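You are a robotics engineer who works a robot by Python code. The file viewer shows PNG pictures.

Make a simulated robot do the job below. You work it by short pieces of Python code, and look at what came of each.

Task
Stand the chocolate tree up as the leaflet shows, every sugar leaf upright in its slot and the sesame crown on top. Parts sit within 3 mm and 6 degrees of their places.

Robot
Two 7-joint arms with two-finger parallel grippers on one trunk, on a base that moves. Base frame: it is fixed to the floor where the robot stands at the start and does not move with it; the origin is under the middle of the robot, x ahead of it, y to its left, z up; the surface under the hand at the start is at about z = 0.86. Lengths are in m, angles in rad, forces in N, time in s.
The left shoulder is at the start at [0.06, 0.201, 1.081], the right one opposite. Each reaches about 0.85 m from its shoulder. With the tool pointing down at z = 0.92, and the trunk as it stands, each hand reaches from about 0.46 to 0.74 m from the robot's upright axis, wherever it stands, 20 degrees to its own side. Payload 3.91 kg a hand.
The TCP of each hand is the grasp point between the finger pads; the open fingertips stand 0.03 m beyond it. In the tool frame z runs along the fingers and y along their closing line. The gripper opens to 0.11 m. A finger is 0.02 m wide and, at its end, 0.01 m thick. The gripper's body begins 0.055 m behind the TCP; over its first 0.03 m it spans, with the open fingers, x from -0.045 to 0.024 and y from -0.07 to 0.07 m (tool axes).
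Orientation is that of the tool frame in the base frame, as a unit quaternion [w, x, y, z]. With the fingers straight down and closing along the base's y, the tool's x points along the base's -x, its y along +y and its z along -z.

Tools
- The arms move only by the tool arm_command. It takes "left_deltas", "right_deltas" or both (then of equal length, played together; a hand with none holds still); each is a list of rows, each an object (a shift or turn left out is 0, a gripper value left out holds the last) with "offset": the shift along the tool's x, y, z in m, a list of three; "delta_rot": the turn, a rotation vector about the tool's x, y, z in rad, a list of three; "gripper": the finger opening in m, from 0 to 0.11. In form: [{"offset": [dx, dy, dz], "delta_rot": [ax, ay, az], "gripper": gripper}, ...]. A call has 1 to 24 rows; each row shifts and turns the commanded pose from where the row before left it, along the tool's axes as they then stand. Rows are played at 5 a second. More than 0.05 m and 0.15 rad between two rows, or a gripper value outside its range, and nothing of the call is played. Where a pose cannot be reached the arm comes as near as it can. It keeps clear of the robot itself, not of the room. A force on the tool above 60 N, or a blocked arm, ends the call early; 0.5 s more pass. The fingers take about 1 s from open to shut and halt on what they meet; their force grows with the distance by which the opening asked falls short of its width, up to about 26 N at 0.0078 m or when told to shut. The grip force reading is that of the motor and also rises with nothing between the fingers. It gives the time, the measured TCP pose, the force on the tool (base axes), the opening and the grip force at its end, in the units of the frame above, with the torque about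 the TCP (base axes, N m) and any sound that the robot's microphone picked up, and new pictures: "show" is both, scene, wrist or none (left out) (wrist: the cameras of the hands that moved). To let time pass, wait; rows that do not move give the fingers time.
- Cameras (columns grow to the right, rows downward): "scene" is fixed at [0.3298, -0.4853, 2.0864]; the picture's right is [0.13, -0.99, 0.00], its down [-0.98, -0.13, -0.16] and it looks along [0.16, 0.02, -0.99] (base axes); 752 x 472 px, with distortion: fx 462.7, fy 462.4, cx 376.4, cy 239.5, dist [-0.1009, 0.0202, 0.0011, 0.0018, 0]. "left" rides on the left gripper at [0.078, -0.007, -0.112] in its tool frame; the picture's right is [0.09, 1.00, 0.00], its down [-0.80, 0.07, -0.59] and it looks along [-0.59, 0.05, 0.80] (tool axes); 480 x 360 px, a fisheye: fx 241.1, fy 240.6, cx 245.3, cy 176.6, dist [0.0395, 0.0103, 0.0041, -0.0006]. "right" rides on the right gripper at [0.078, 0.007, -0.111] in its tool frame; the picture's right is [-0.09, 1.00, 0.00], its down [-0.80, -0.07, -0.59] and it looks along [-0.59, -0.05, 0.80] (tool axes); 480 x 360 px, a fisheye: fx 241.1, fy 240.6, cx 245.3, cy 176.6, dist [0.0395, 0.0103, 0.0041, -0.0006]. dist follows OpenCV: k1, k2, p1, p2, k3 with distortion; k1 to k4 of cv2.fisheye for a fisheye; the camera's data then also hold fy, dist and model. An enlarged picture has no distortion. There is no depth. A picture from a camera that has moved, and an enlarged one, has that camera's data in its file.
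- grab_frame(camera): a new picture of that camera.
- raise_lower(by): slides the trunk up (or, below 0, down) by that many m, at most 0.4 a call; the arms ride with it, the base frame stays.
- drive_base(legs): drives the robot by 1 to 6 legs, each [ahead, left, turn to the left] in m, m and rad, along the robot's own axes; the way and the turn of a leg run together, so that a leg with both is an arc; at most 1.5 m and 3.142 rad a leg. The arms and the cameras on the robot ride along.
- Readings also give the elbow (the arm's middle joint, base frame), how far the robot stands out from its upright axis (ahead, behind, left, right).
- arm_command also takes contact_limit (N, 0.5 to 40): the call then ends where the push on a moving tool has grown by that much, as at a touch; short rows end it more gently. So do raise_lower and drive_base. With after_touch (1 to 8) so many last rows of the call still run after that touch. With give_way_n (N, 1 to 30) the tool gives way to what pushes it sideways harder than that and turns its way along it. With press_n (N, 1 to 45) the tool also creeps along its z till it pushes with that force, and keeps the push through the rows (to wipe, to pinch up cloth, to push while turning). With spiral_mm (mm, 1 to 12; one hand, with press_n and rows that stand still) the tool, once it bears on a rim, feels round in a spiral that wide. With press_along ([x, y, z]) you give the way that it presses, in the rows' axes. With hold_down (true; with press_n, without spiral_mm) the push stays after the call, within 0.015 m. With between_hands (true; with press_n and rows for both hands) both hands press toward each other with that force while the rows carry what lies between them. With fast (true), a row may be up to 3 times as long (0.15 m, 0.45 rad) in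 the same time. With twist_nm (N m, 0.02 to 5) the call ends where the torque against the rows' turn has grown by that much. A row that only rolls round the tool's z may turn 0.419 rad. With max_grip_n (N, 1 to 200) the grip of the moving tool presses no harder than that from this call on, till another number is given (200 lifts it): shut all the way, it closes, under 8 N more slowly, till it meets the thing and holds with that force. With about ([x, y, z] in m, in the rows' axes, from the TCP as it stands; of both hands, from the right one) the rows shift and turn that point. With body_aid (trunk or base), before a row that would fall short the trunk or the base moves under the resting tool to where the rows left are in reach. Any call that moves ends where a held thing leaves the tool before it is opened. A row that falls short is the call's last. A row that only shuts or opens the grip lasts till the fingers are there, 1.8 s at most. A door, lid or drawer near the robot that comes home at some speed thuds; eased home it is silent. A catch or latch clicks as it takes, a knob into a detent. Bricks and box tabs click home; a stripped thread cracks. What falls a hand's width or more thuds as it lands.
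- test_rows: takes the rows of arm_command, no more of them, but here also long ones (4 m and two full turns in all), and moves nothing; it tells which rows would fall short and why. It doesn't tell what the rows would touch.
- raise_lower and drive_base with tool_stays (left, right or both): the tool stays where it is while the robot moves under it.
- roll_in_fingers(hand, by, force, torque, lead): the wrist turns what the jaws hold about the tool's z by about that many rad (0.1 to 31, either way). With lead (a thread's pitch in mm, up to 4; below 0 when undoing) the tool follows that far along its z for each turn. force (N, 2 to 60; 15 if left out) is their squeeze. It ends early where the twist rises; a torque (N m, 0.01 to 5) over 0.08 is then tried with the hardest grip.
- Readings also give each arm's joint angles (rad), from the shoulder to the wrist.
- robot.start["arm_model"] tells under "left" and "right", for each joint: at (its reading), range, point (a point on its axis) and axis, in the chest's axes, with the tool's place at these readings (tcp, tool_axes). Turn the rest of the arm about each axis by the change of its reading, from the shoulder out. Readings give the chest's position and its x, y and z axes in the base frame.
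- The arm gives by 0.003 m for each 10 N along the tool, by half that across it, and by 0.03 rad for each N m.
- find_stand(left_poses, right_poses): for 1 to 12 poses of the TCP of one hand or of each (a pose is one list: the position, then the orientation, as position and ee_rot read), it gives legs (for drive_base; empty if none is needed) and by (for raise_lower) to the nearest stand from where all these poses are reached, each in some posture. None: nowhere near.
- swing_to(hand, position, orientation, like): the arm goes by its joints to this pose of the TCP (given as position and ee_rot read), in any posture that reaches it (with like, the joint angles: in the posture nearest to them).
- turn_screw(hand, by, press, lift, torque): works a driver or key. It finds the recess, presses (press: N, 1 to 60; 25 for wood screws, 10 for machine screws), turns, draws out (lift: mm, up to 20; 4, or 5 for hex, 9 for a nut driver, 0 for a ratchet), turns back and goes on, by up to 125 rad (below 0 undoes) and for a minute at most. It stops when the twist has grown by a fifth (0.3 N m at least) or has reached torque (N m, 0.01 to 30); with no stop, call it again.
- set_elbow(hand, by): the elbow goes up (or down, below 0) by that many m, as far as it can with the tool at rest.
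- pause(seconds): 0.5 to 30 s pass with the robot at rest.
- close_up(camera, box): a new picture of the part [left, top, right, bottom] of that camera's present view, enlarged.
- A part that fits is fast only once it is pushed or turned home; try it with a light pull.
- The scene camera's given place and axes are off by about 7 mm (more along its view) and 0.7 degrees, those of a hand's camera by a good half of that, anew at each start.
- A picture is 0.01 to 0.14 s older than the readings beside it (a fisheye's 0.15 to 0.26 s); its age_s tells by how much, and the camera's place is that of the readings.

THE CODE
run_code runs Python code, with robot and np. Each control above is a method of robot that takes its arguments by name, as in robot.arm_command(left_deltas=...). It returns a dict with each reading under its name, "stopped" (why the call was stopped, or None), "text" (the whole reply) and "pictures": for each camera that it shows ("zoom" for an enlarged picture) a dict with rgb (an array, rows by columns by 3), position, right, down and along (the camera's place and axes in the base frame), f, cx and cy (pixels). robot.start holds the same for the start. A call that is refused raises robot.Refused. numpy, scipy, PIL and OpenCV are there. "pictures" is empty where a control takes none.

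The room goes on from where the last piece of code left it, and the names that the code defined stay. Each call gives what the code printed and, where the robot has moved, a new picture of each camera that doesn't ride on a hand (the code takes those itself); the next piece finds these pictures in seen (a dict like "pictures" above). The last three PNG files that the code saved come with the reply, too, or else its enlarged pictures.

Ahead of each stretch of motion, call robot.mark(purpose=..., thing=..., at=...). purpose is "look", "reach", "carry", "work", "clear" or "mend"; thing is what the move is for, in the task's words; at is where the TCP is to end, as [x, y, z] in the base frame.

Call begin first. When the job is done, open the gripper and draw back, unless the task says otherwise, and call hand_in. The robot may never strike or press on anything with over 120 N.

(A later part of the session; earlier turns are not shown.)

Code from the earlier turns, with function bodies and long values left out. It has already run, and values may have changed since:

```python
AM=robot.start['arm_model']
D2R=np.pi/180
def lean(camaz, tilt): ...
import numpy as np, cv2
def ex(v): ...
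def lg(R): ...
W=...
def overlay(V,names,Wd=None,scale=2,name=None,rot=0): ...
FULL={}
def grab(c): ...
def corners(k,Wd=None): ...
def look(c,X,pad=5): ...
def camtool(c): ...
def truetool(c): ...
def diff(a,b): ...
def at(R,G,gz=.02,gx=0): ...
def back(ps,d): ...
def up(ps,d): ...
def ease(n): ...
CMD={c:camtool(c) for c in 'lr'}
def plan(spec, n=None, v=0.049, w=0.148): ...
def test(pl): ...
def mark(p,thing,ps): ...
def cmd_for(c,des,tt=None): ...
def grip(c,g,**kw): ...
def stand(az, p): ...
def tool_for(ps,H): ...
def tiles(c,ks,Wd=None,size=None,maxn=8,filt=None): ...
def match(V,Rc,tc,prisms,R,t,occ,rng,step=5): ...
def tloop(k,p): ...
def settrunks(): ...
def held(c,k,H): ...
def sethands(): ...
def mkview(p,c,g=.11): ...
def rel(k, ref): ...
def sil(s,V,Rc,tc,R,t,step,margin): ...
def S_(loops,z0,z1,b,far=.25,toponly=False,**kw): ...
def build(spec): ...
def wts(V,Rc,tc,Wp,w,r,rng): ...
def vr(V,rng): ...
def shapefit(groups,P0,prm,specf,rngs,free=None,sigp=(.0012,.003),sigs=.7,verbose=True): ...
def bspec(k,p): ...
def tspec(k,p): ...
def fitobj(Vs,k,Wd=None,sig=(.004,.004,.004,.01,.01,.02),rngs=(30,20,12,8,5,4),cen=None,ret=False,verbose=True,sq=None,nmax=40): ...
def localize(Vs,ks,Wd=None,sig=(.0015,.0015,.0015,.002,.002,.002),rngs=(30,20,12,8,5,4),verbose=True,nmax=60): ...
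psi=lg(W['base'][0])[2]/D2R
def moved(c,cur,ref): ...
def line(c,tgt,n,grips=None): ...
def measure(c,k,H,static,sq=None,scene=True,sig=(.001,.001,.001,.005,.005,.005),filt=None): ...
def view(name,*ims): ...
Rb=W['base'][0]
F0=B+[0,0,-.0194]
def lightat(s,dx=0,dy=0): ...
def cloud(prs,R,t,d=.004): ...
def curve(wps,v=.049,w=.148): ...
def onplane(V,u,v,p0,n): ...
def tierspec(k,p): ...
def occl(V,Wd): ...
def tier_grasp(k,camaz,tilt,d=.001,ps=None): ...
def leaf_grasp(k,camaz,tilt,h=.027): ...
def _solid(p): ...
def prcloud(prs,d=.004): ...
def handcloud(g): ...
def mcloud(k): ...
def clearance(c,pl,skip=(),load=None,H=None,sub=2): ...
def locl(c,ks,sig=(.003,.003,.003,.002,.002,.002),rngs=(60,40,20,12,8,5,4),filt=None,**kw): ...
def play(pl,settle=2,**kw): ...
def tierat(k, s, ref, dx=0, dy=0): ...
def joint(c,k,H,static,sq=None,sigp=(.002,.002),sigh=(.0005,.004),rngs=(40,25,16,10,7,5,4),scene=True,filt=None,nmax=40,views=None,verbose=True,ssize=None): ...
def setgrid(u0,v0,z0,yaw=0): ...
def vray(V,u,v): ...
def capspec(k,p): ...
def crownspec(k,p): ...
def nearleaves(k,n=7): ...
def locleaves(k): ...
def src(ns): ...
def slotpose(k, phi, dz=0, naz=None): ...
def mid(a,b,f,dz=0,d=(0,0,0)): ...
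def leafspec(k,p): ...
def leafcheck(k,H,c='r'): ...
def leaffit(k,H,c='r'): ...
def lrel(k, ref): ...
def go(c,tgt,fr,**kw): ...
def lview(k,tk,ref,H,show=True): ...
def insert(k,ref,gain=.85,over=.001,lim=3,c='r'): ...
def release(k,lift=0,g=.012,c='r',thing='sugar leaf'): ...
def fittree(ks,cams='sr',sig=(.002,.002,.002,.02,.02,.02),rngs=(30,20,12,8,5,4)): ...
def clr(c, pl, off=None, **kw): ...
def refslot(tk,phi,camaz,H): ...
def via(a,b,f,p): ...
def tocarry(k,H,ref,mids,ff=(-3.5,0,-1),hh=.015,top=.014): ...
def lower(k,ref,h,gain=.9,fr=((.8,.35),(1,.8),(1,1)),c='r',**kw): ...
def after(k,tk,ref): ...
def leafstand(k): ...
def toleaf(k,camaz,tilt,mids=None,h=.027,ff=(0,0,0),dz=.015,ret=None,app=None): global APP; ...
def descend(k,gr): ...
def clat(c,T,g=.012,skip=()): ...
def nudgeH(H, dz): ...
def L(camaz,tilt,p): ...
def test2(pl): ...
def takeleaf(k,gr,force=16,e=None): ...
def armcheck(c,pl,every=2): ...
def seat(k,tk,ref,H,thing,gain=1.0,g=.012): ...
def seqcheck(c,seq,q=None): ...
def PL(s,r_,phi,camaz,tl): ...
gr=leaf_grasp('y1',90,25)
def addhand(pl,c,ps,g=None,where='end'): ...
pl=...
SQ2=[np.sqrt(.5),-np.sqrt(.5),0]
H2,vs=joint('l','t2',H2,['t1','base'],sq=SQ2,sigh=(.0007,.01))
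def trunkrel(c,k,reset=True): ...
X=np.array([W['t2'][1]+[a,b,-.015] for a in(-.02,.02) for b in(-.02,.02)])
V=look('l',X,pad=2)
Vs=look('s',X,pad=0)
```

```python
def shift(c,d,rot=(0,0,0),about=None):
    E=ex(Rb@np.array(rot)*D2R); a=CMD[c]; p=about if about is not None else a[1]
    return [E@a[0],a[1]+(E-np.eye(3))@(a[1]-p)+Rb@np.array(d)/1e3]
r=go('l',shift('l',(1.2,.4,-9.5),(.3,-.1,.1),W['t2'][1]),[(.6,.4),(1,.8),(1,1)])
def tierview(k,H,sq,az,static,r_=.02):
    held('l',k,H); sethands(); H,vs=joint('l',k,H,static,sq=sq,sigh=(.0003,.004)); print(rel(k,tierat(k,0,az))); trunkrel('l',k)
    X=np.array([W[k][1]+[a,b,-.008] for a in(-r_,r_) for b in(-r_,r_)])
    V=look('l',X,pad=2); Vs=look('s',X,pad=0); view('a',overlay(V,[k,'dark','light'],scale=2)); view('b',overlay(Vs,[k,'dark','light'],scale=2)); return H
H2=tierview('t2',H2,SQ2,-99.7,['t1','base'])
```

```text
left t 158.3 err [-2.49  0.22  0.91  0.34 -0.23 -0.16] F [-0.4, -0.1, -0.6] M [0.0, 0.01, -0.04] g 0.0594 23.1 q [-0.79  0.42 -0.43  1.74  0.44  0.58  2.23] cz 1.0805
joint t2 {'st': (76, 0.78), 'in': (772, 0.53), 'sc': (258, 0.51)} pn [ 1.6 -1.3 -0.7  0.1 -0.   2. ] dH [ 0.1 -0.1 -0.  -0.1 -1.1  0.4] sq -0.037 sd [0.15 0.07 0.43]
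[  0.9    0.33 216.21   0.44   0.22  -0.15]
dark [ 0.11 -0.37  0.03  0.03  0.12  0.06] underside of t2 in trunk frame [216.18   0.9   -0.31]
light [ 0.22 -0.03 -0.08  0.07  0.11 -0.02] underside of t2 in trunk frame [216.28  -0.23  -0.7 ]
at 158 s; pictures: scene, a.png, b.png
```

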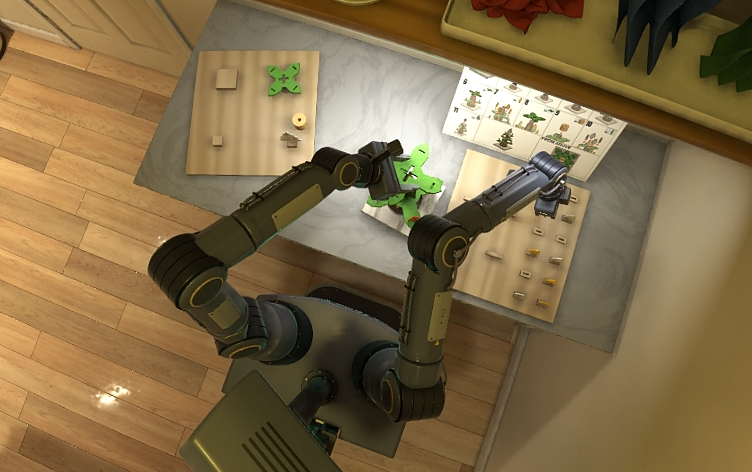

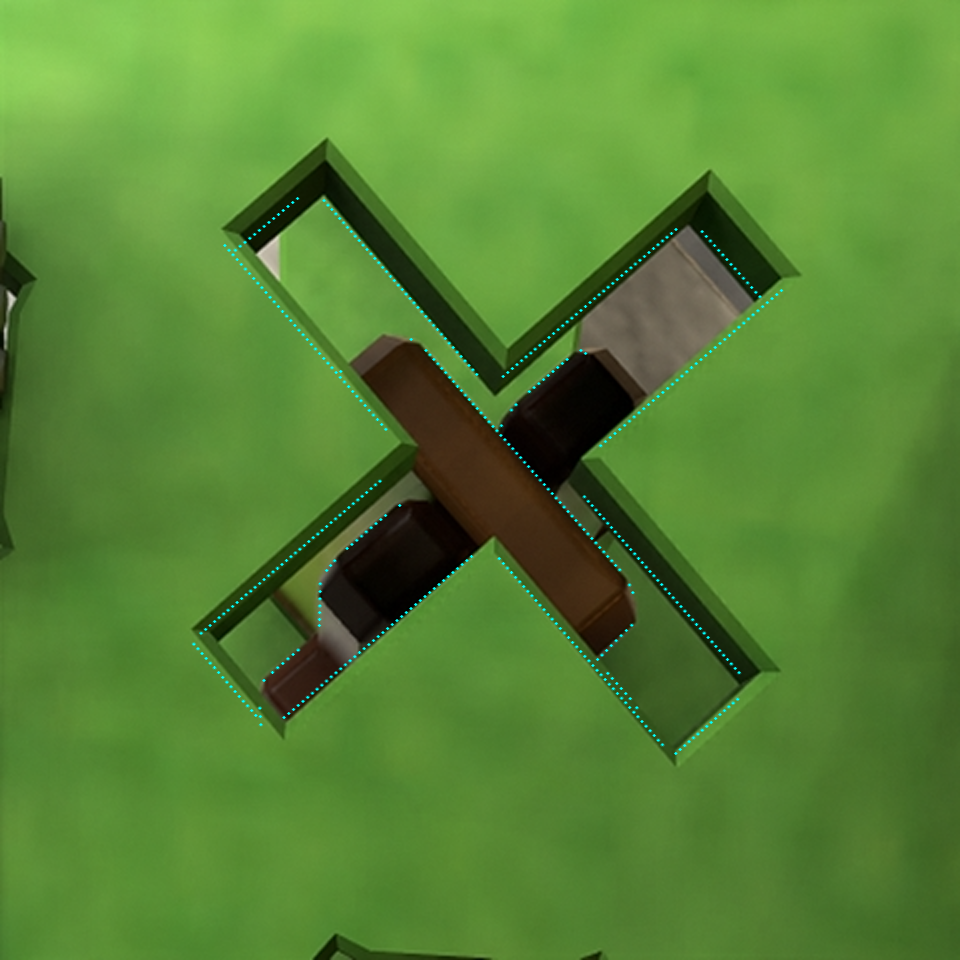

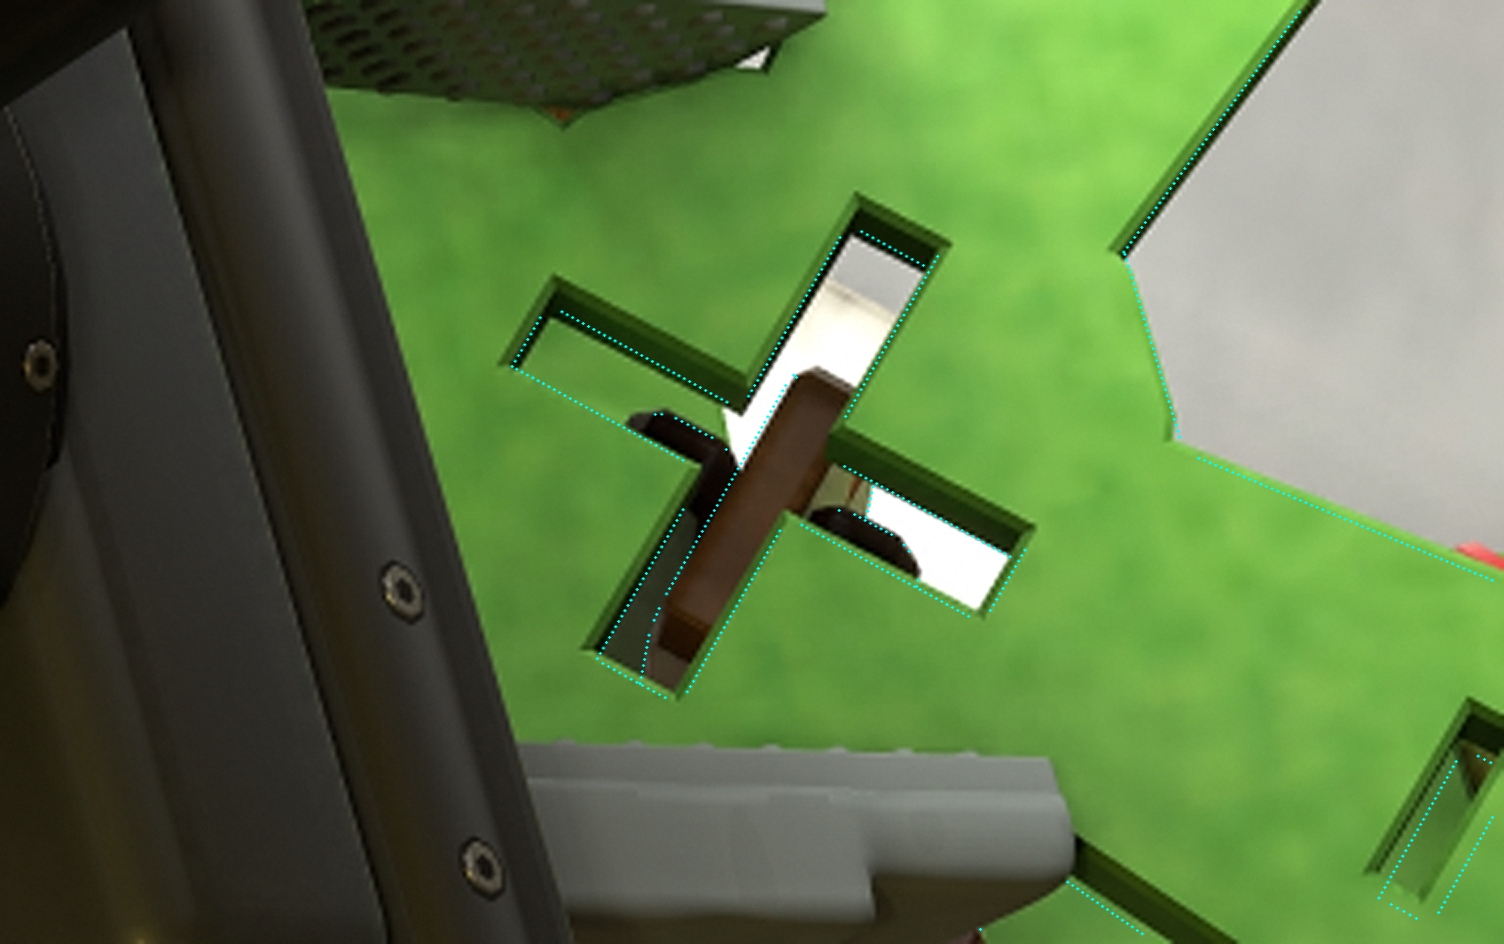

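```python
fin=tool_for(tierat('t2',.1191,-99.7),H2); sv=CMD['l']; CMD['l']=up(fin,.09)
clearance('l',{'l':(None,[up(fin,z) for z in (.07,.05,.03,.01,0,-.004)],None)},skip=('t2',)); CMD['l']=sv
tg=shift('l',(-.4,-.6,-46),(-.25,-.1,.1),W['t2'][1])
r=go('l',tg,[(1,.04),(1,.12),(1,.25),(1,.5),(1,.75),(1,1)],contact_limit=3.5)
print(r.get('left_mean force'))
H2=tierview('t2',H2,SQ2,-99.7,['t1','base'],r_=.028)
```

```text
l 6 light:17 dark:13 light:13 light:13 light:12 dark:12
left t 160.9 err [-1.65  0.54  0.32  0.16 -0.29 -0.2 ] F [-0.5, -0.8, -0.4] M [0.01, 0.01, 0.0] g 0.0594 23.0 q [-0.68  0.47 -0.33  1.82  0.56  0.44  2.08] cz 1.0805
[-0.07, -0.57, -1.22]
joint t2 {'st': (63, 0.19), 'in': (664, 0.63), 'sc': (233, 0.5)} pn [ 1.4 -0.8 -1.1  0.2  1.2  1.2] dH [ 0.   0.  -0.   0.1 -1.   0.2] sq -0.036 sd [0.12 0.07 0.35]
[  0.75   0.49 169.28   0.07   0.12  -0.14]
dark [ 0.26 -0.31  0.   -0.03  0.03 -0.01] underside of t2 in trunk frame [169.28   0.72  -0.38]
light [ 0.09  0.13 -0.11 -0.04  0.13 -0.23] underside of t2 in trunk frame [169.39  -0.24  -0.26]
at 161 s; pictures: scene, a.png, b.png
```

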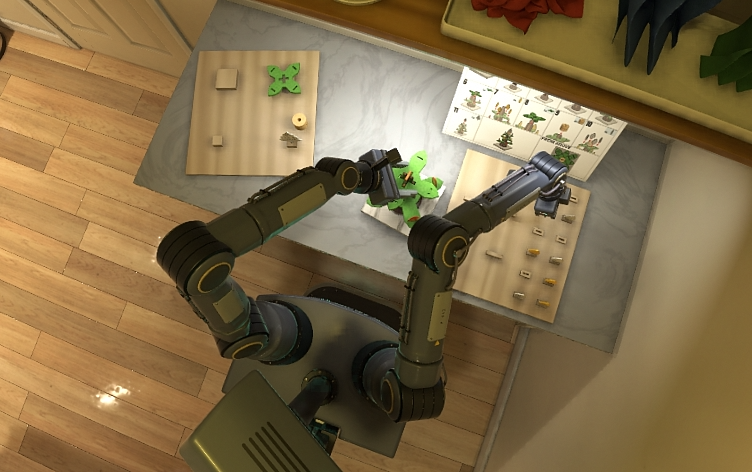

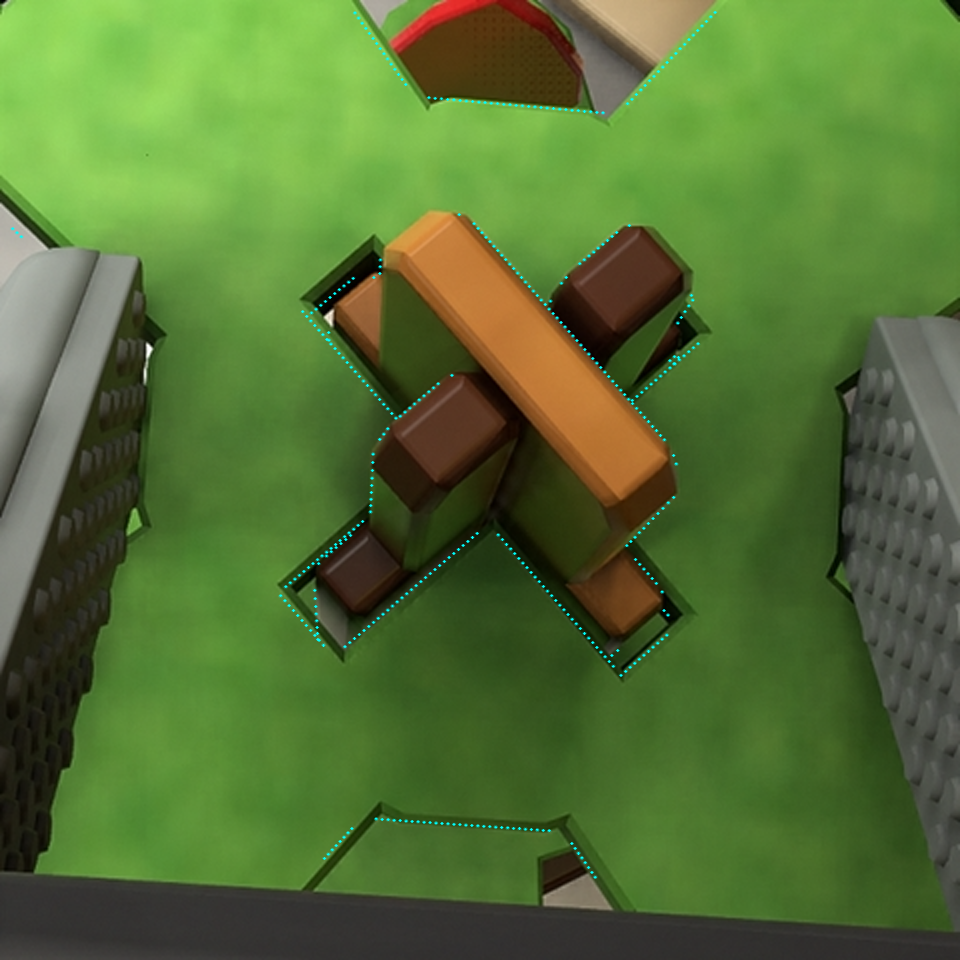

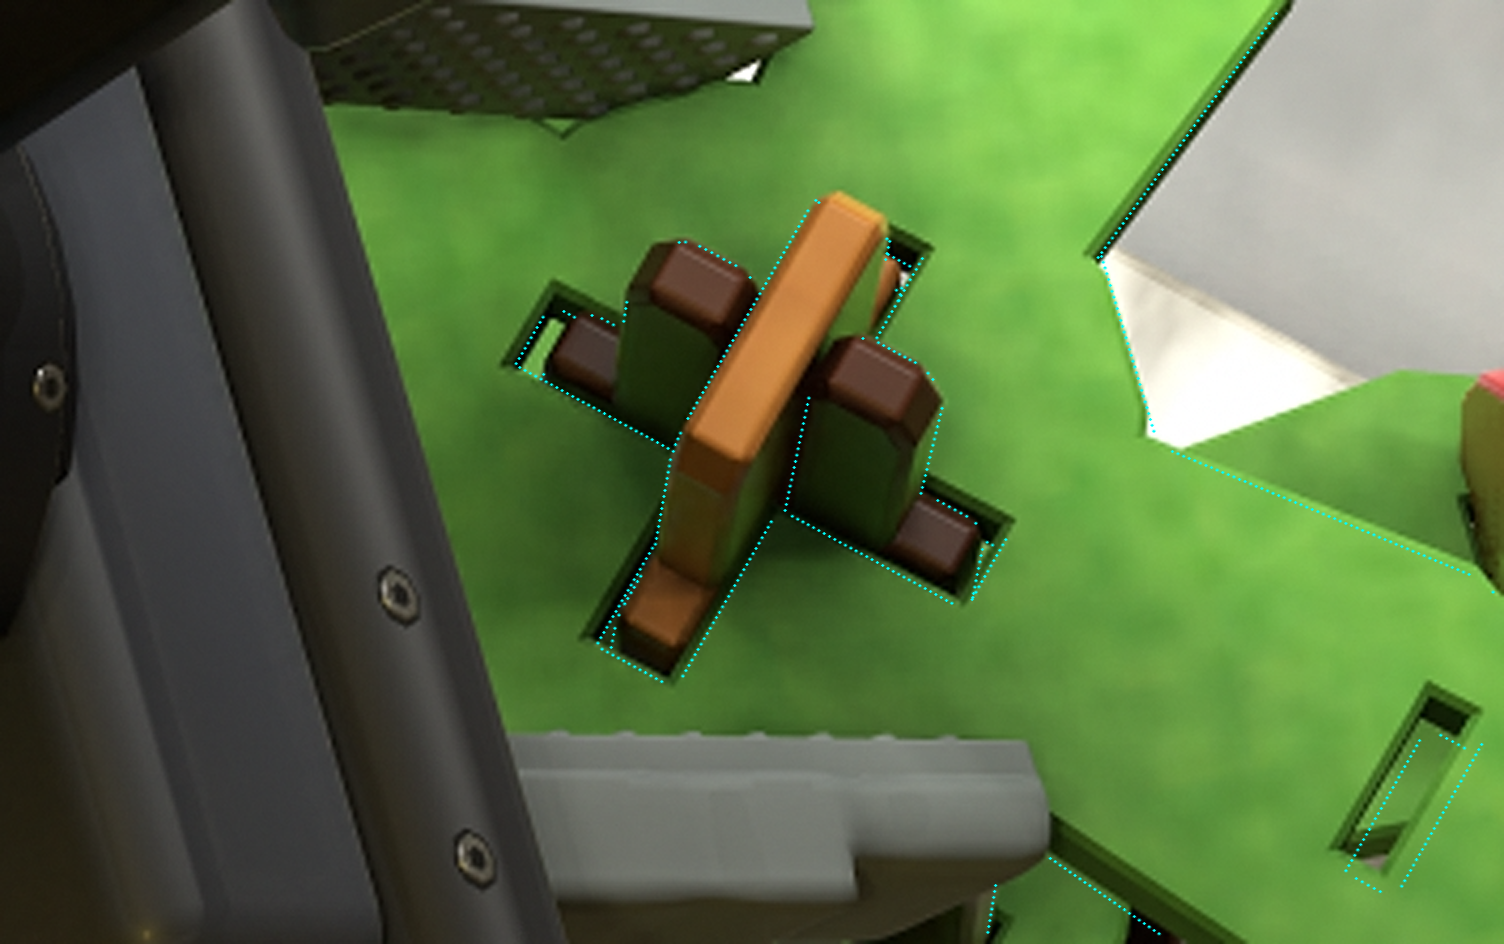

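```python
tg=shift('l',(-.5,-.4,-50.2))
r=go('l',tg,[(.4,.2),(.8,.42),(1,.62),(1,.76),(1,.86),(1,.94),(1,1)],contact_limit=12)
print(r.get('left_mean force'))
H2=tierview('t2',H2,SQ2,-99.7,['t1','base'],r_=.04)
```

```text
left t 163.7 err [-1.99  1.5  -0.38  0.19 -0.4  -0.24] F [-0.5, 0.0, -0.5] M [0.01, 0.01, 0.01] g 0.0594 23.5 q [-0.52  0.54 -0.18  1.88  0.67  0.3   1.89] cz 1.0805
[0.58, -0.92, -0.64]
joint t2 {'st': (75, 0.26), 'in': (481, 0.48), 'sc': (218, 0.62)} pn [ 0.7 -1.1 -0.1 -1.5 -1.1 -1. ] dH [-0.1  0.1 -0.1  0.4  0.4 -0.8] sq -0.036 sd [0.17 0.07 0.56]
[ -0.69   0.39 119.5    0.02  -0.13  -0.26]
dark [-0.33 -0.32  0.01 -0.02 -0.07  0.24] underside of t2 in trunk frame [119.49   0.68   0.2 ]
light [ 0.03 -0.04 -0.1  -0.09 -0.31 -0.15] underside of t2 in trunk frame [119.6    0.05  -0.25]
at 164 s; pictures: scene, a.png, b.png
```

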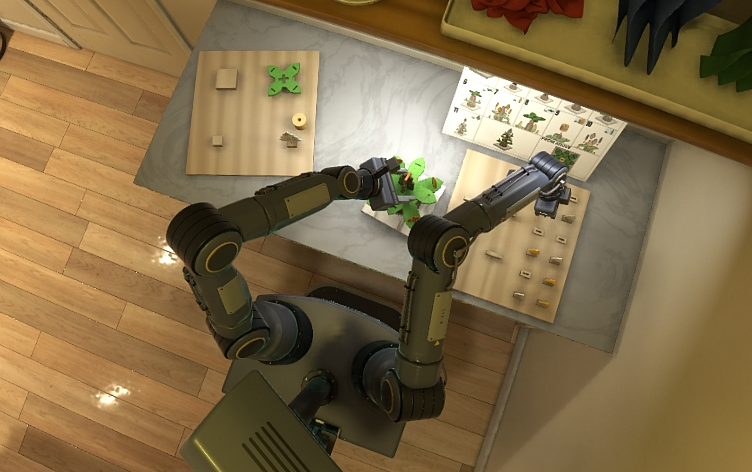

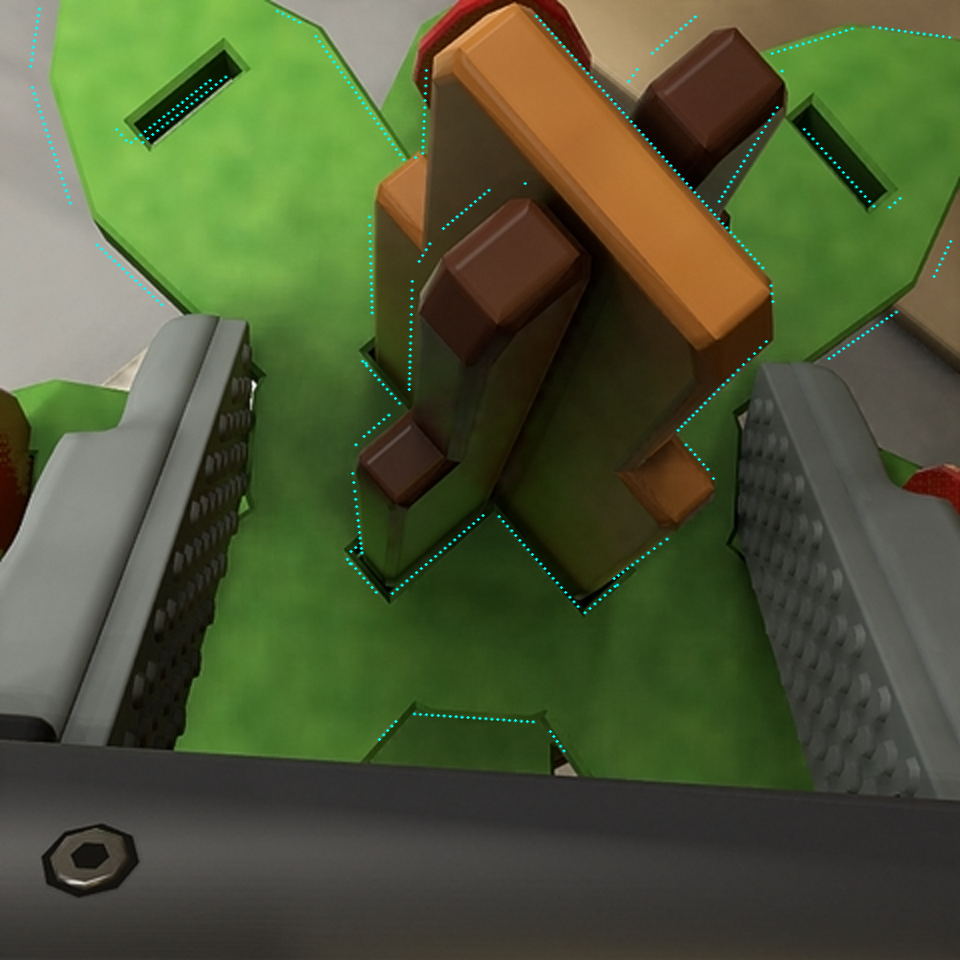

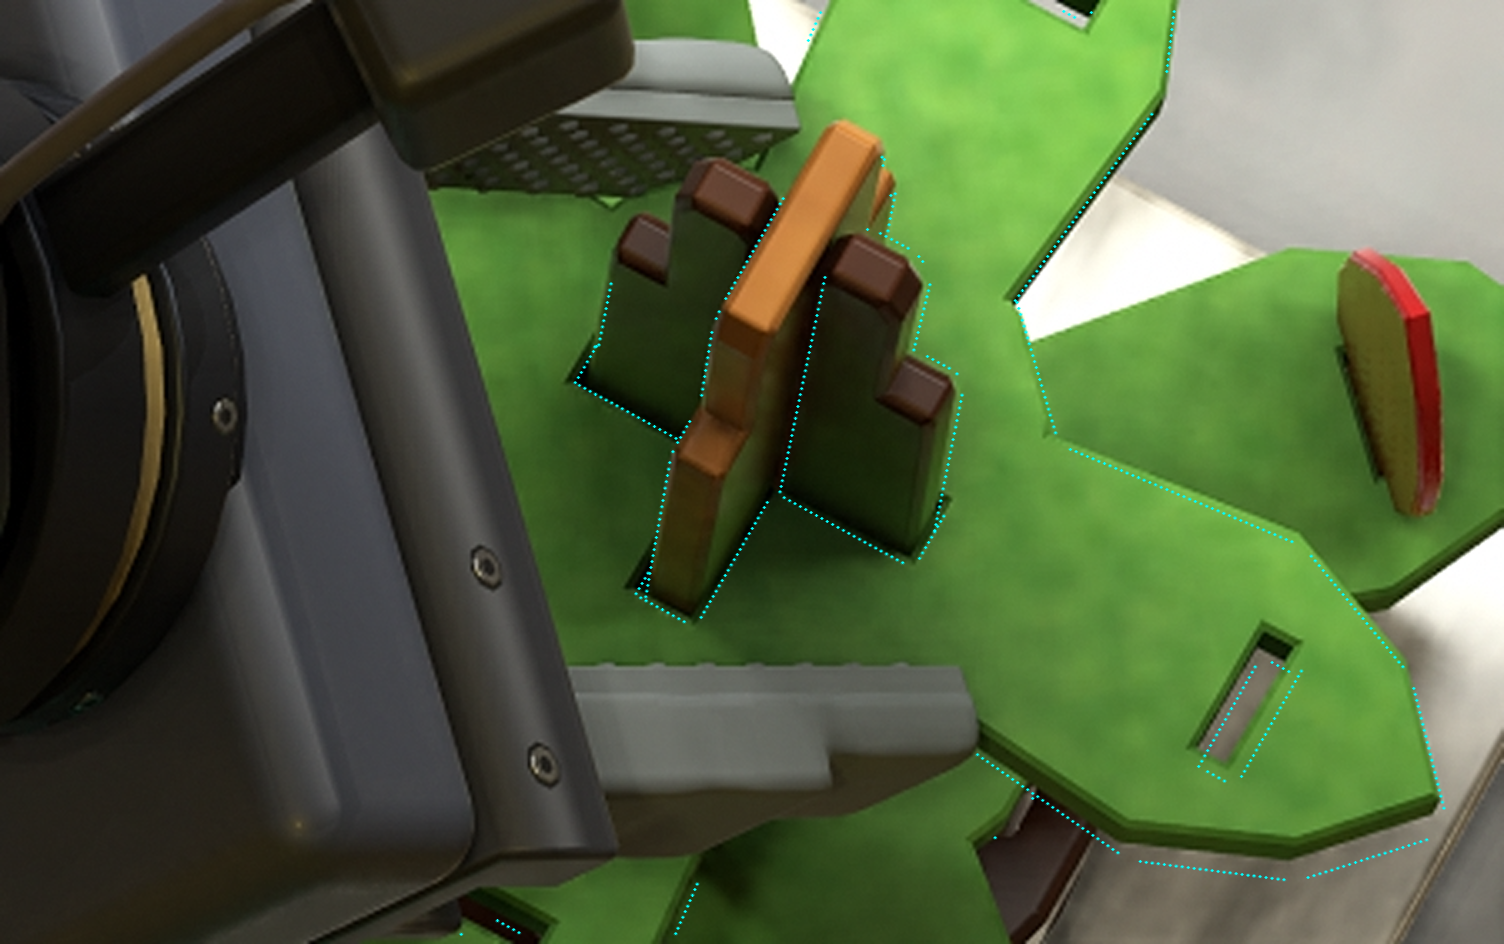

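```python
r=go('l',shift('l',(.3,0,-1.6)),[(1,1)],contact_limit=6)
print(r.get('left_mean force'))
held('l','t2',H2); sethands(); H2,vs=joint('l','t2',H2,['t1','base'],sq=SQ2,sigh=(.0003,.004)); print(rel('t2',tierat('t2',0,-99.7))); _=trunkrel('l','t2')
view('a',FULL['l']['rgb'])
```

```text
left t 164.4 err [-3.02  1.5   0.83  0.16 -0.43 -0.18] F [1.0, -0.6, -0.8] M [0.02, -0.02, -0.01] g 0.0594 22.8 q [-0.52  0.54 -0.18  1.88  0.68  0.3   1.89] cz 1.0805
[0.55, 0.0, -0.57]
joint t2 {'st': (99, 0.28), 'in': (485, 0.5), 'sc': (213, 0.51)} pn [ 1.7 -1.8  0.  -0.4  0.4 -0.1] dH [-0.   0.   0.1 -0.8 -0.3  0. ] sq -0.035 sd [0.17 0.07 0.57]
[ -0.47  -0.15 119.1    0.03  -0.04  -0.18]
dark [ 0.32 -0.29 -0.04  0.02 -0.41  0.22] underside of t2 in trunk frame [119.14   0.18  -0.06]
light [-0.04 -0.26 -0.06  0.12 -0.21 -0.25] underside of t2 in trunk frame [119.16  -0.01  -0.35]
at 164 s; pictures: scene, a.png
```

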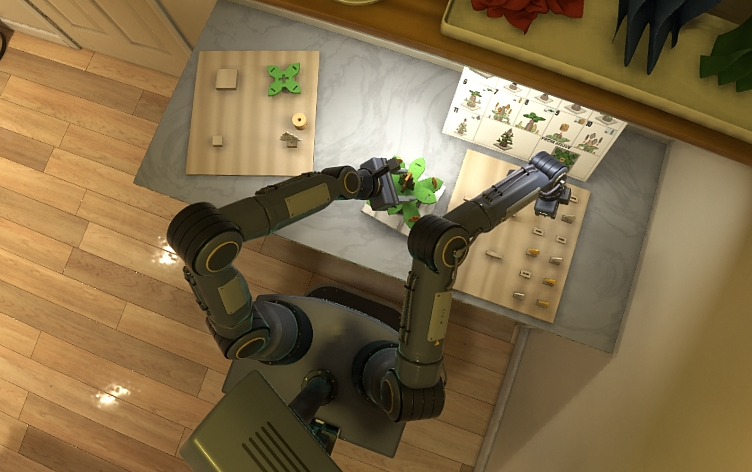

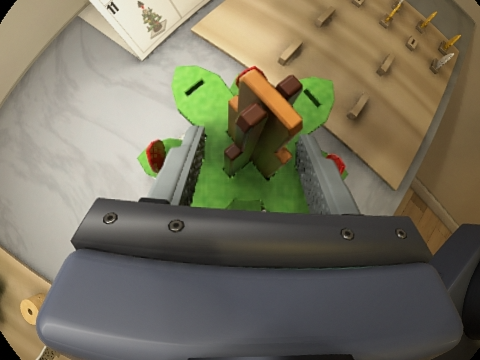

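```python
r=go('l',shift('l',(0,0,-2.6)),[(.5,.5),(1,1)],contact_limit=6)
print(r.get('left_mean force'))
held('l','t2',H2); sethands(); H2,vs=joint('l','t2',H2,['t1','base'],sq=SQ2,sigh=(.0003,.004)); print(rel('t2',tierat('t2',0,-99.7))); _=trunkrel('l','t2')
view('a',FULL['l']['rgb'])
```

```text
left t 165.7 err [-2.38  0.54  3.78  0.02 -0.53 -0.3 ] F [-0.3, -0.4, 0.6] M [0.02, 0.0, 0.03] g 0.0594 22.9 q [-0.51  0.54 -0.17  1.89  0.68  0.29  1.89] cz 1.0805
STOP ["stopped in row 4 (left hand): the force on the tool changed by as much as was asked; the commanded pose now lies on the row's line, as far along as the tool got"]
[0.88, 0.3, 5.68]
joint t2 {'st': (91, 0.24), 'in': (485, 0.46), 'sc': (217, 0.55)} pn [ 0.6 -0.3 -0.7 -0.7 -1.7  0.5] dH [-0.1  0.   0.1 -0.6 -0.1 -0.9] sq -0.035 sd [0.17 0.07 0.56]
[ -0.68   0.15 118.74  -0.12  -0.23  -0.25]
dark [-0.16 -0.31 -0.01  0.1  -0.09  0.18] underside of t2 in trunk frame [118.75   0.64   0.29]
light [-0.01 -0.28 -0.22 -0.04 -0.32 -0.15] underside of t2 in trunk frame [118.96  -0.05  -0.31]
at 166 s; pictures: scene, a.png
```

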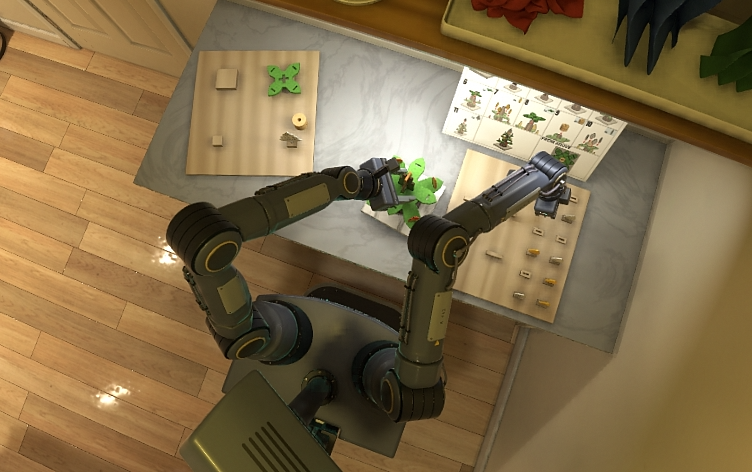

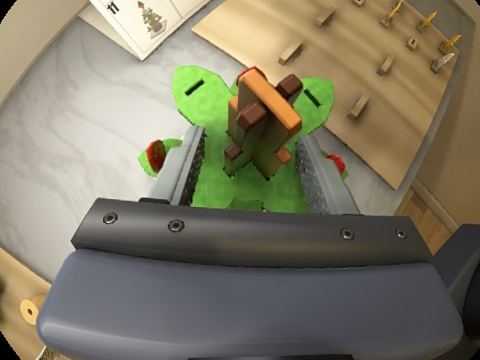

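```python
CMD['l']=[tg[0],tg[1]+Rb@np.array([.3,0,-1.6])/1e3]; print(diff(camtool('l'),CMD['l']))
for tl in (8,11,14,17,20):
    g3=tier_grasp('t3',-156,tl,d=.001); H_=[g3[0].T@W['t3'][0],g3[0].T@(W['t3'][1]-g3[1])]
    az=lg(W['t3'][0])[2]/D2R+(psi-180-(-156)); print('tilt',tl)
    q=seqcheck('l',[('pre',back(g3,.035)),('pick',g3),('up',up(g3,.06)),('hover',tool_for(tierat('t3',.225,az),H_)),('place',tool_for(tierat('t3',.1795,az),H_)),('vert',at(lean(psi-180,0),F0+[0,0,.215],.03))])
print(AM['left']['range'])
```

```text
[-2.38  0.54  1.18  0.02 -0.53 -0.3 ]
tilt 8
pre        err   0.0 margin 0.15 j4 path 0.15 [ 0.21  1.29 -0.27  0.19 -0.1   1.44  0.15] elbow [ 0.59 -0.03  1.15]
pick       err   0.0 margin 0.06 j4 path 0.00 [ 0.24  1.38 -0.27  0.1  -0.09  1.43  0.15] elbow [ 0.59 -0.03  1.11]
up         err 187.6 margin 0.00 j4 path 0.00 [ 0.25  1.45 -0.27  0.03 -0.09  1.71  0.13] elbow [ 0.6  -0.03  1.09]
hover      err   0.0 margin 0.68 j6 path 0.41 [-0.75  0.7  -0.19  1.2  -0.23  1.33  0.47] elbow [ 0.43 -0.18  1.37]
place      err   0.0 margin 0.82 j6 path 0.56 [-0.75  0.73 -0.23  1.3  -0.22  1.19  0.47] elbow [ 0.44 -0.18  1.37]
vert       err   0.0 margin 0.53 j6 path 0.47 [-0.72  0.8  -0.23  1.07 -0.13  1.48  0.4 ] elbow [ 0.45 -0.2   1.36]
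tilt 11
pre        err   0.0 margin 0.42 j4 path 0.42 [ 0.17  1.17 -0.28  0.45 -0.11  1.25  0.17] elbow [ 0.58 -0.03  1.19]
pick       err   0.0 margin 0.36 j4 path 0.26 [ 0.2   1.24 -0.28  0.39 -0.11  1.23  0.17] elbow [ 0.59 -0.03  1.16]
up         err   0.0 margin 0.25 j4 path 0.08 [ 0.18  1.21 -0.28  0.29 -0.11  1.38  0.16] elbow [ 0.58 -0.03  1.17]
hover      err   0.0 margin 0.75 j6 path 0.55 [-0.76  0.67 -0.19  1.25 -0.26  1.26  0.49] elbow [ 0.42 -0.17  1.38]
place      err   0.0 margin 0.88 j6 path 0.63 [-0.76  0.7  -0.22  1.36 -0.25  1.12  0.5 ] elbow [ 0.43 -0.18  1.37]
vert       err   0.0 margin 0.53 j6 path 0.49 [-0.72  0.8  -0.22  1.07 -0.14  1.48  0.41] elbow [ 0.45 -0.19  1.36]
tilt 14
pre        err   0.0 margin 0.57 j4 path 0.57 [ 0.14  1.1  -0.29  0.61 -0.13  1.12  0.19] elbow [ 0.57 -0.03  1.21]
pick       err   0.0 margin 0.51 j4 path 0.46 [ 0.17  1.18 -0.28  0.55 -0.12  1.09  0.19] elbow [ 0.58 -0.03  1.18]
up         err   0.0 margin 0.44 j4 path 0.36 [ 0.15  1.12 -0.29  0.48 -0.12  1.23  0.18] elbow [ 0.57 -0.03  1.2 ]
hover      err   0.0 margin 0.81 j6 path 0.66 [-0.78  0.64 -0.19  1.31 -0.3   1.19  0.52] elbow [ 0.42 -0.17  1.38]
place      err   0.0 margin 0.95 j6 path 0.70 [-0.77  0.67 -0.22  1.41 -0.29  1.06  0.54] elbow [ 0.42 -0.17  1.38]
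vert       err   0.0 margin 0.53 j6 path 0.51 [-0.71  0.79 -0.21  1.07 -0.15  1.48  0.41] elbow [ 0.45 -0.19  1.36]
tilt 17
pre        err   0.0 margin 0.70 j4 path 0.70 [ 0.12  1.04 -0.3   0.74 -0.15  1.    0.21] elbow [ 0.56 -0.04  1.23]
pick       err   0.0 margin 0.63 j4 path 0.60 [ 0.15  1.13 -0.29  0.67 -0.14  0.98  0.2 ] elbow [ 0.57 -0.03  1.2 ]
up         err   0.0 margin 0.58 j4 path 0.52 [ 0.12  1.06 -0.29  0.61 -0.14  1.1   0.2 ] elbow [ 0.56 -0.04  1.22]
hover      err   0.0 margin 0.88 j6 path 0.76 [-0.79  0.61 -0.2   1.36 -0.33  1.13  0.55] elbow [ 0.41 -0.16  1.39]
place      err   0.0 margin 1.01 j6 path 0.76 [-0.79  0.65 -0.22  1.46 -0.33  0.99  0.57] elbow [ 0.42 -0.17  1.38]
vert       err   0.0 margin 0.53 j6 path 0.52 [-0.7   0.79 -0.19  1.07 -0.16  1.48  0.42] elbow [ 0.45 -0.19  1.36]
tilt 20
pre        err   0.0 margin 0.81 j4 path 0.81 [ 0.1   1.   -0.31  0.84 -0.17  0.89  0.24] elbow [ 0.55 -0.04  1.24]
pick       err   0.0 margin 0.73 j4 path 0.71 [ 0.14  1.09 -0.3   0.77 -0.16  0.87  0.23] elbow [ 0.57 -0.03  1.21]
up         err   0.0 margin 0.69 j4 path 0.64 [ 0.11  1.01 -0.3   0.72 -0.16  0.99  0.22] elbow [ 0.56 -0.04  1.24]
hover      err   0.0 margin 0.94 j6 path 0.85 [-0.81  0.59 -0.2   1.41 -0.37  1.06  0.59] elbow [ 0.4  -0.16  1.39]
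place      err   0.0 margin 1.08 j6 path 0.83 [-0.8   0.62 -0.22  1.51 -0.38  0.93  0.62] elbow [ 0.41 -0.17  1.39]
vert       err   0.0 margin 0.53 j6 path 0.53 [-0.7   0.79 -0.18  1.07 -0.17  1.48  0.42] elbow [ 0.46 -0.19  1.36]
[[-2.25147, 2.25147], [-1.46608, 2.05949], [-2.56563, 2.56563], [0.03491, 2.6529], [-2.86234, 2.86234], [-2.00713, 2.00713], [-3.00197, 3.00197]]
at 166 s; pictures: none, as the robot has not moved
```

```python
mark('clear','middle tier',back(CMD['l'],.07)); r=grip('l',.078)
grab('s'); sethands(); locl('l',['base','t1'])
W['t2']=tierat('t2',.1189,-99.7); fittree(['t2'],cams='sl',sig=(.001,.001,.0005,.01,.01,.01)); print(rel('t2',tierat('t2',0,-99.7)))
g3=tier_grasp('t3',-156,13,d=.002); c0=CMD['l']; pre3=back(g3,.04)
a=[back(c0,.03),back(c0,.06)]
pl=plan({'l':(a+[via(c0,pre3,.2,(.70,-.20,1.115)),via(c0,pre3,.65,(.82,-.03,1.06)),up(pre3,.035),pre3],.078)})
test(pl); clr('l',pl,off=(0,0,0)); armcheck('l',pl)
view('a',overlay(look('l',corners('t2'),pad=10),['t2'],scale=2))
```

```text
grip 166.4 0.0788 0.0 [-0.3, 0.6, -0.9] None
loc l n 80 med 0.18 pn [ 0.09  0.24  0.22  1.35 -0.8  -4.79] sd [0.44 0.32 0.3  1.36 1.75 0.78]
t2 {'s': (208, 0.55), 'l': (589, 1.01)} d [ 0.23 -0.02 -0.57] [ 0.2   0.43 -0.26] sd [0.05 0.05 0.18] [0.2  0.15 0.05] 
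[  0.27   0.01 118.33   0.12   0.45  -0.26]
20 rows: every row is in reach
l 20 t2:3 t2:9 light:23 light:42 - - - - - - - - - - - - - t3:55 t3:34 t3:26
arm axis to tree 0.110 shelf 0.057 wall 0.758; joint margin 0.48 (j4) ikerr 0.0000 q [ 0.13  1.12 -0.36  0.57 -0.05  1.16  0.16] elbow [ 0.57 -0.04  1.21]
at 166 s; pictures: scene, a.png
```

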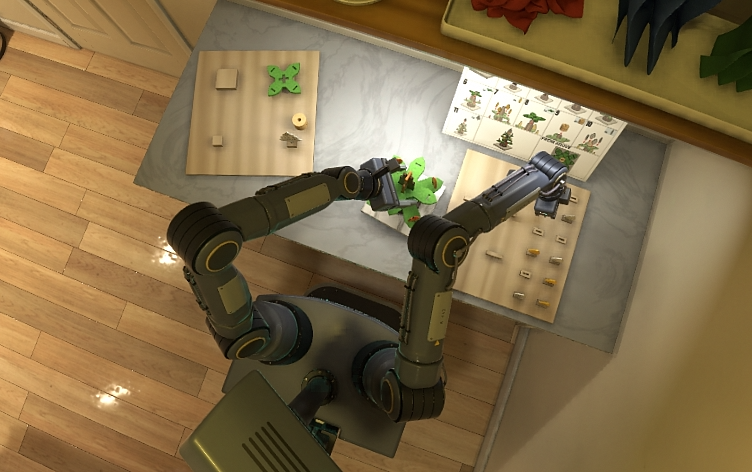

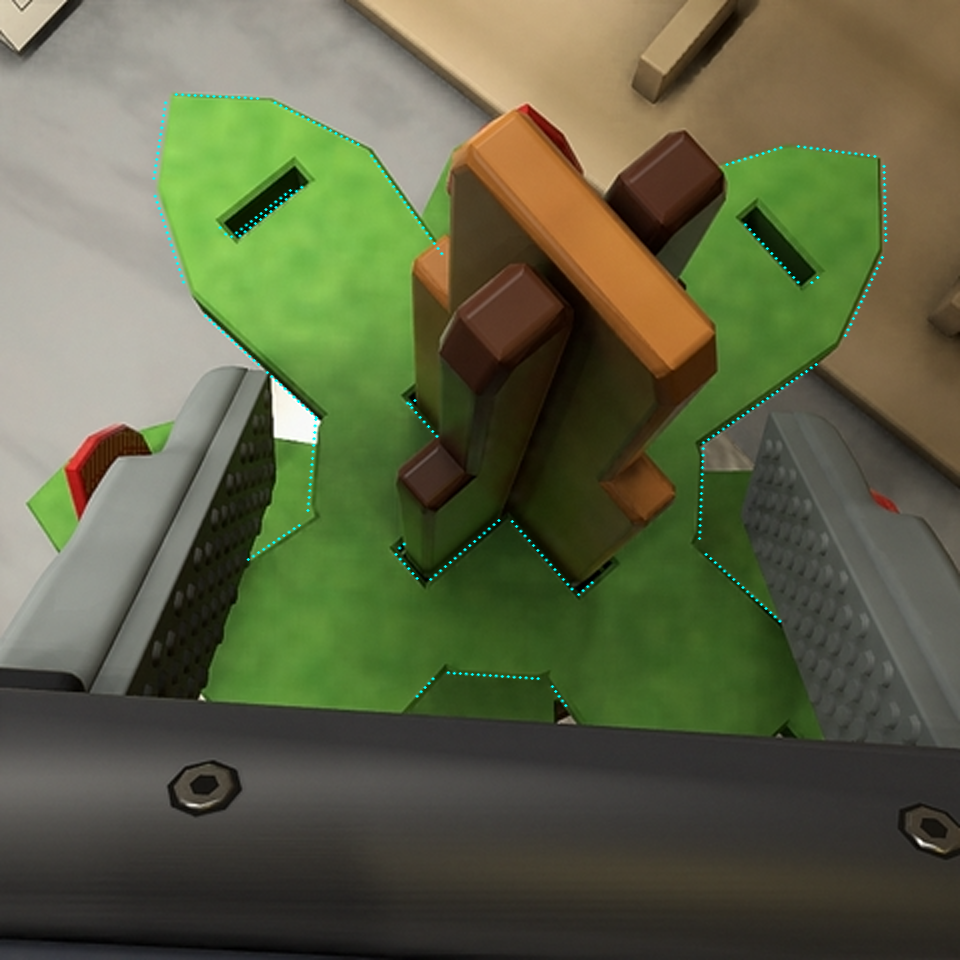

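```python
pl=plan({'l':(a+[via(c0,pre3,.2,(.695,-.20,1.10)),via(c0,pre3,.7,(.81,-.02,1.025)),[pre3[0],pre3[1]+[-.018,-.008,.025]],pre3],.078)})
clr('l',pl,off=(0,0,0)); armcheck('l',pl)
locleaves('y1'); tgr=cmd_for('r',gr); print(diff(tgr,gr))
pl=addhand(pl,'r',[up(tgr,d) for d in (.027,.017,.007,0)])
mark('reach','yellow sugar leaf',gr); r=play(pl,settle=3)
locleaves('y1'); e=diff(truetool('r'),gr); print(e)
Vt=locl('l',['t3']); print(diff(truetool('l'),pre3))
V=look('l',corners('t3'),pad=30); V2=look('r',corners('y1'),pad=40); view('a',overlay(V,['t3'],scale=1.5),overlay(V2,['y1'],scale=1.5,rot=2))
```

```text
l 20 t2:3 t2:8 light:23 light:42 - - - - - - - crown:45 crown:37 crown:42 - - - t3:49 t3:33 t3:26
arm axis to tree 0.110 shelf 0.087 wall 0.758; joint margin 0.53 (j4) ikerr 0.0000 q [ 0.13  1.11 -0.33  0.57 -0.08  1.16  0.17] elbow [ 0.57 -0.04  1.21]
loc r n 875 med 0.45 pn [-0.33  2.5  -1.75 -0.52 -1.43 -1.48] sd [0.14 0.27 0.34 2.07 0.84 0.5 ]
[ 2.27 -0.81  1.78  0.19 -0.23 -0.2 ]
left t 171.7 err [ 1.92 -2.77  1.83  0.09 -0.35 -0.24] F [0.3, -0.4, 0.2] M [0.04, 0.0, -0.03] g 0.0788 0.1 q [ 0.13  1.09 -0.31  0.6  -0.1   1.14  0.18] cz 1.0806
right t 171.7 err [-2.43 -1.33 -0.08 -0.35  0.11  0.37] F [-0.2, 0.5, 0.0] M [0.0, 0.01, 0.02] g 0.0161 0.1 q [-0.35  1.25 -1.25  1.14  0.44  0.97  1.12] cz 1.0806
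loc r n 975 med 0.47 pn [-0.81  1.8  -1.84 -0.16  0.13  0.15] sd [0.12 0.2  0.32 1.96 0.76 0.47]
[-0.61 -0.27  0.17 -0.18 -0.11  0.18]
loc l n 866 med 0.50 pn [-0.93  2.16 -1.25  0.37 -0.68  1.15] sd [0.23 0.29 0.22 1.61 1.43 0.93]
[ 0.39 -0.69  1.76  0.12 -0.39 -0.18]
at 172 s; pictures: scene, a.png
```

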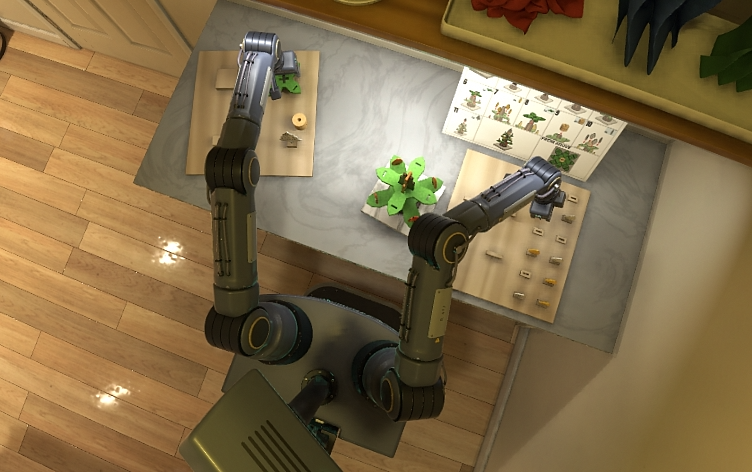

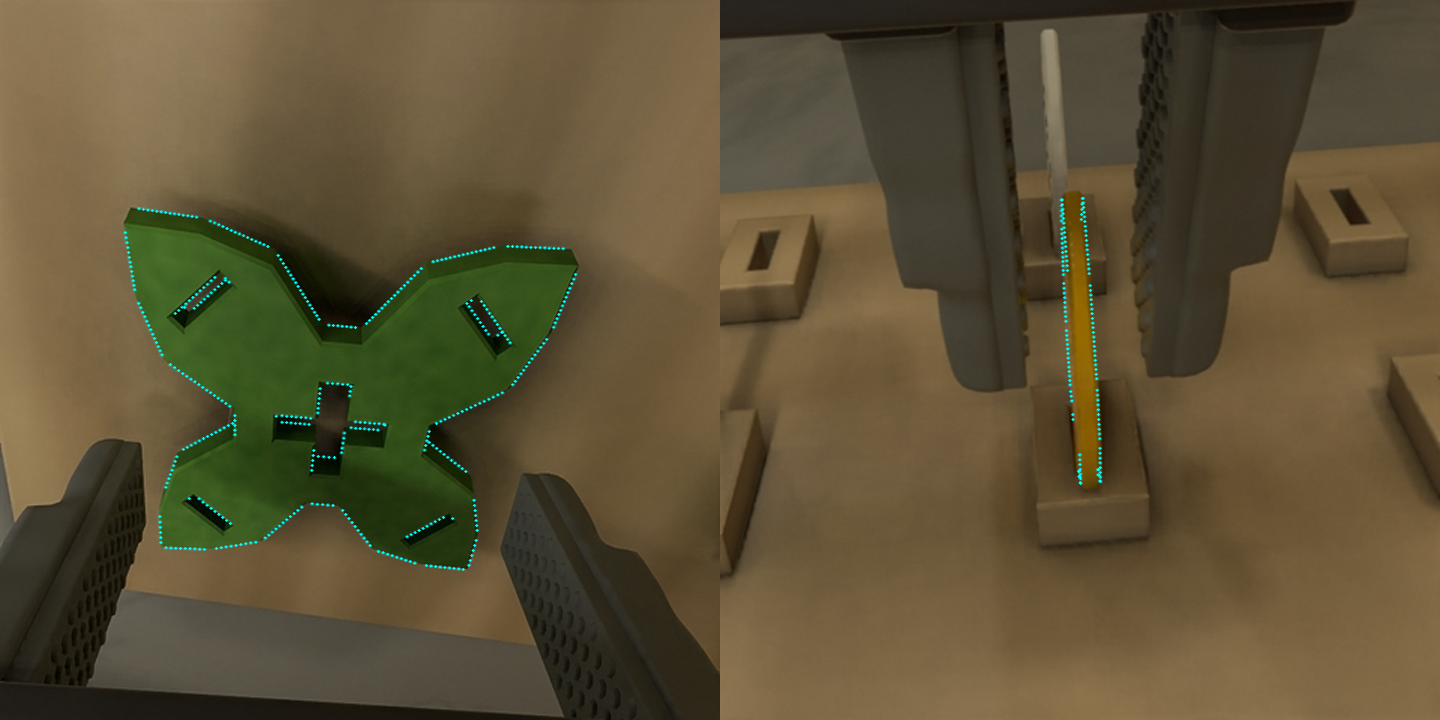

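```python
W['dark']=stand(180+psi,F0); W['light']=lightat(0)
W['t2']=tierat('t2',.1189,-99.7); fittree(['t2'],cams='s',sig=(.001,.001,.0001,.002,.002,.01)); print(rel('t2',tierat('t2',0,-99.7)))
Vs=look('s',corners('t1'),pad=3); view('a',overlay(Vs,['t1','t2','r1','r2','r3','r4','dark','light'],scale=2))
H=takeleaf('y1',gr,e=e)
ref=refslot('t2',350,80,H); T=tool_for(ref,H); print(T)
pl=tocarry('y1',H,ref,lambda a,b:[via(a,b,.2,(.808,-.66,1.03)),via(a,b,.7,(.795,-.48,1.095))],ff=(-3,2,-.5)); armcheck('r',pl)
```

```text
t2 {'s': (358, 0.59)} d [-0.08  0.05  0.01] [ 0.01 -0.02  0.02] sd [0.08 0.07 0.1 ] [0.11 0.11 0.07] 
[ -0.09   0.03 118.91   0.01  -0.01   0.02]
grip 172.9 0.0023 25.8 [-0.9, -0.4, 0.1] None
loc r n 636 med 0.34 pn [-0.49  1.95 -2.59 -0.45  0.7   0.15] sd [0.11 0.18 0.28 1.74 0.66 0.43]
H [0.012  0.0002 0.0459] [0.03 0.24 0.17] mean F [0.24, 0.32, 0.16]
[array([[ 0.1518,  0.9858, -0.0713],
       [ 0.8918, -0.1677, -0.4202],
       [-0.4263,  0.0002, -0.9046]]), array([ 0.7742, -0.3652,  1.0521])]
13 rows: every row is in reach
r 13 hy1:1 hy1:15 hy1:44 - - - - - light:55 t2:37 t2:26 t2:14 t2:6
arm axis to tree 0.128 shelf 0.072 wall 0.362; joint margin 0.26 (j6) ikerr 0.0000 q [-0.88  1.32 -1.28  0.78  0.42  1.72  1.83] elbow [ 0.48 -0.32  1.25]
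at 173 s; pictures: scene, a.png
```

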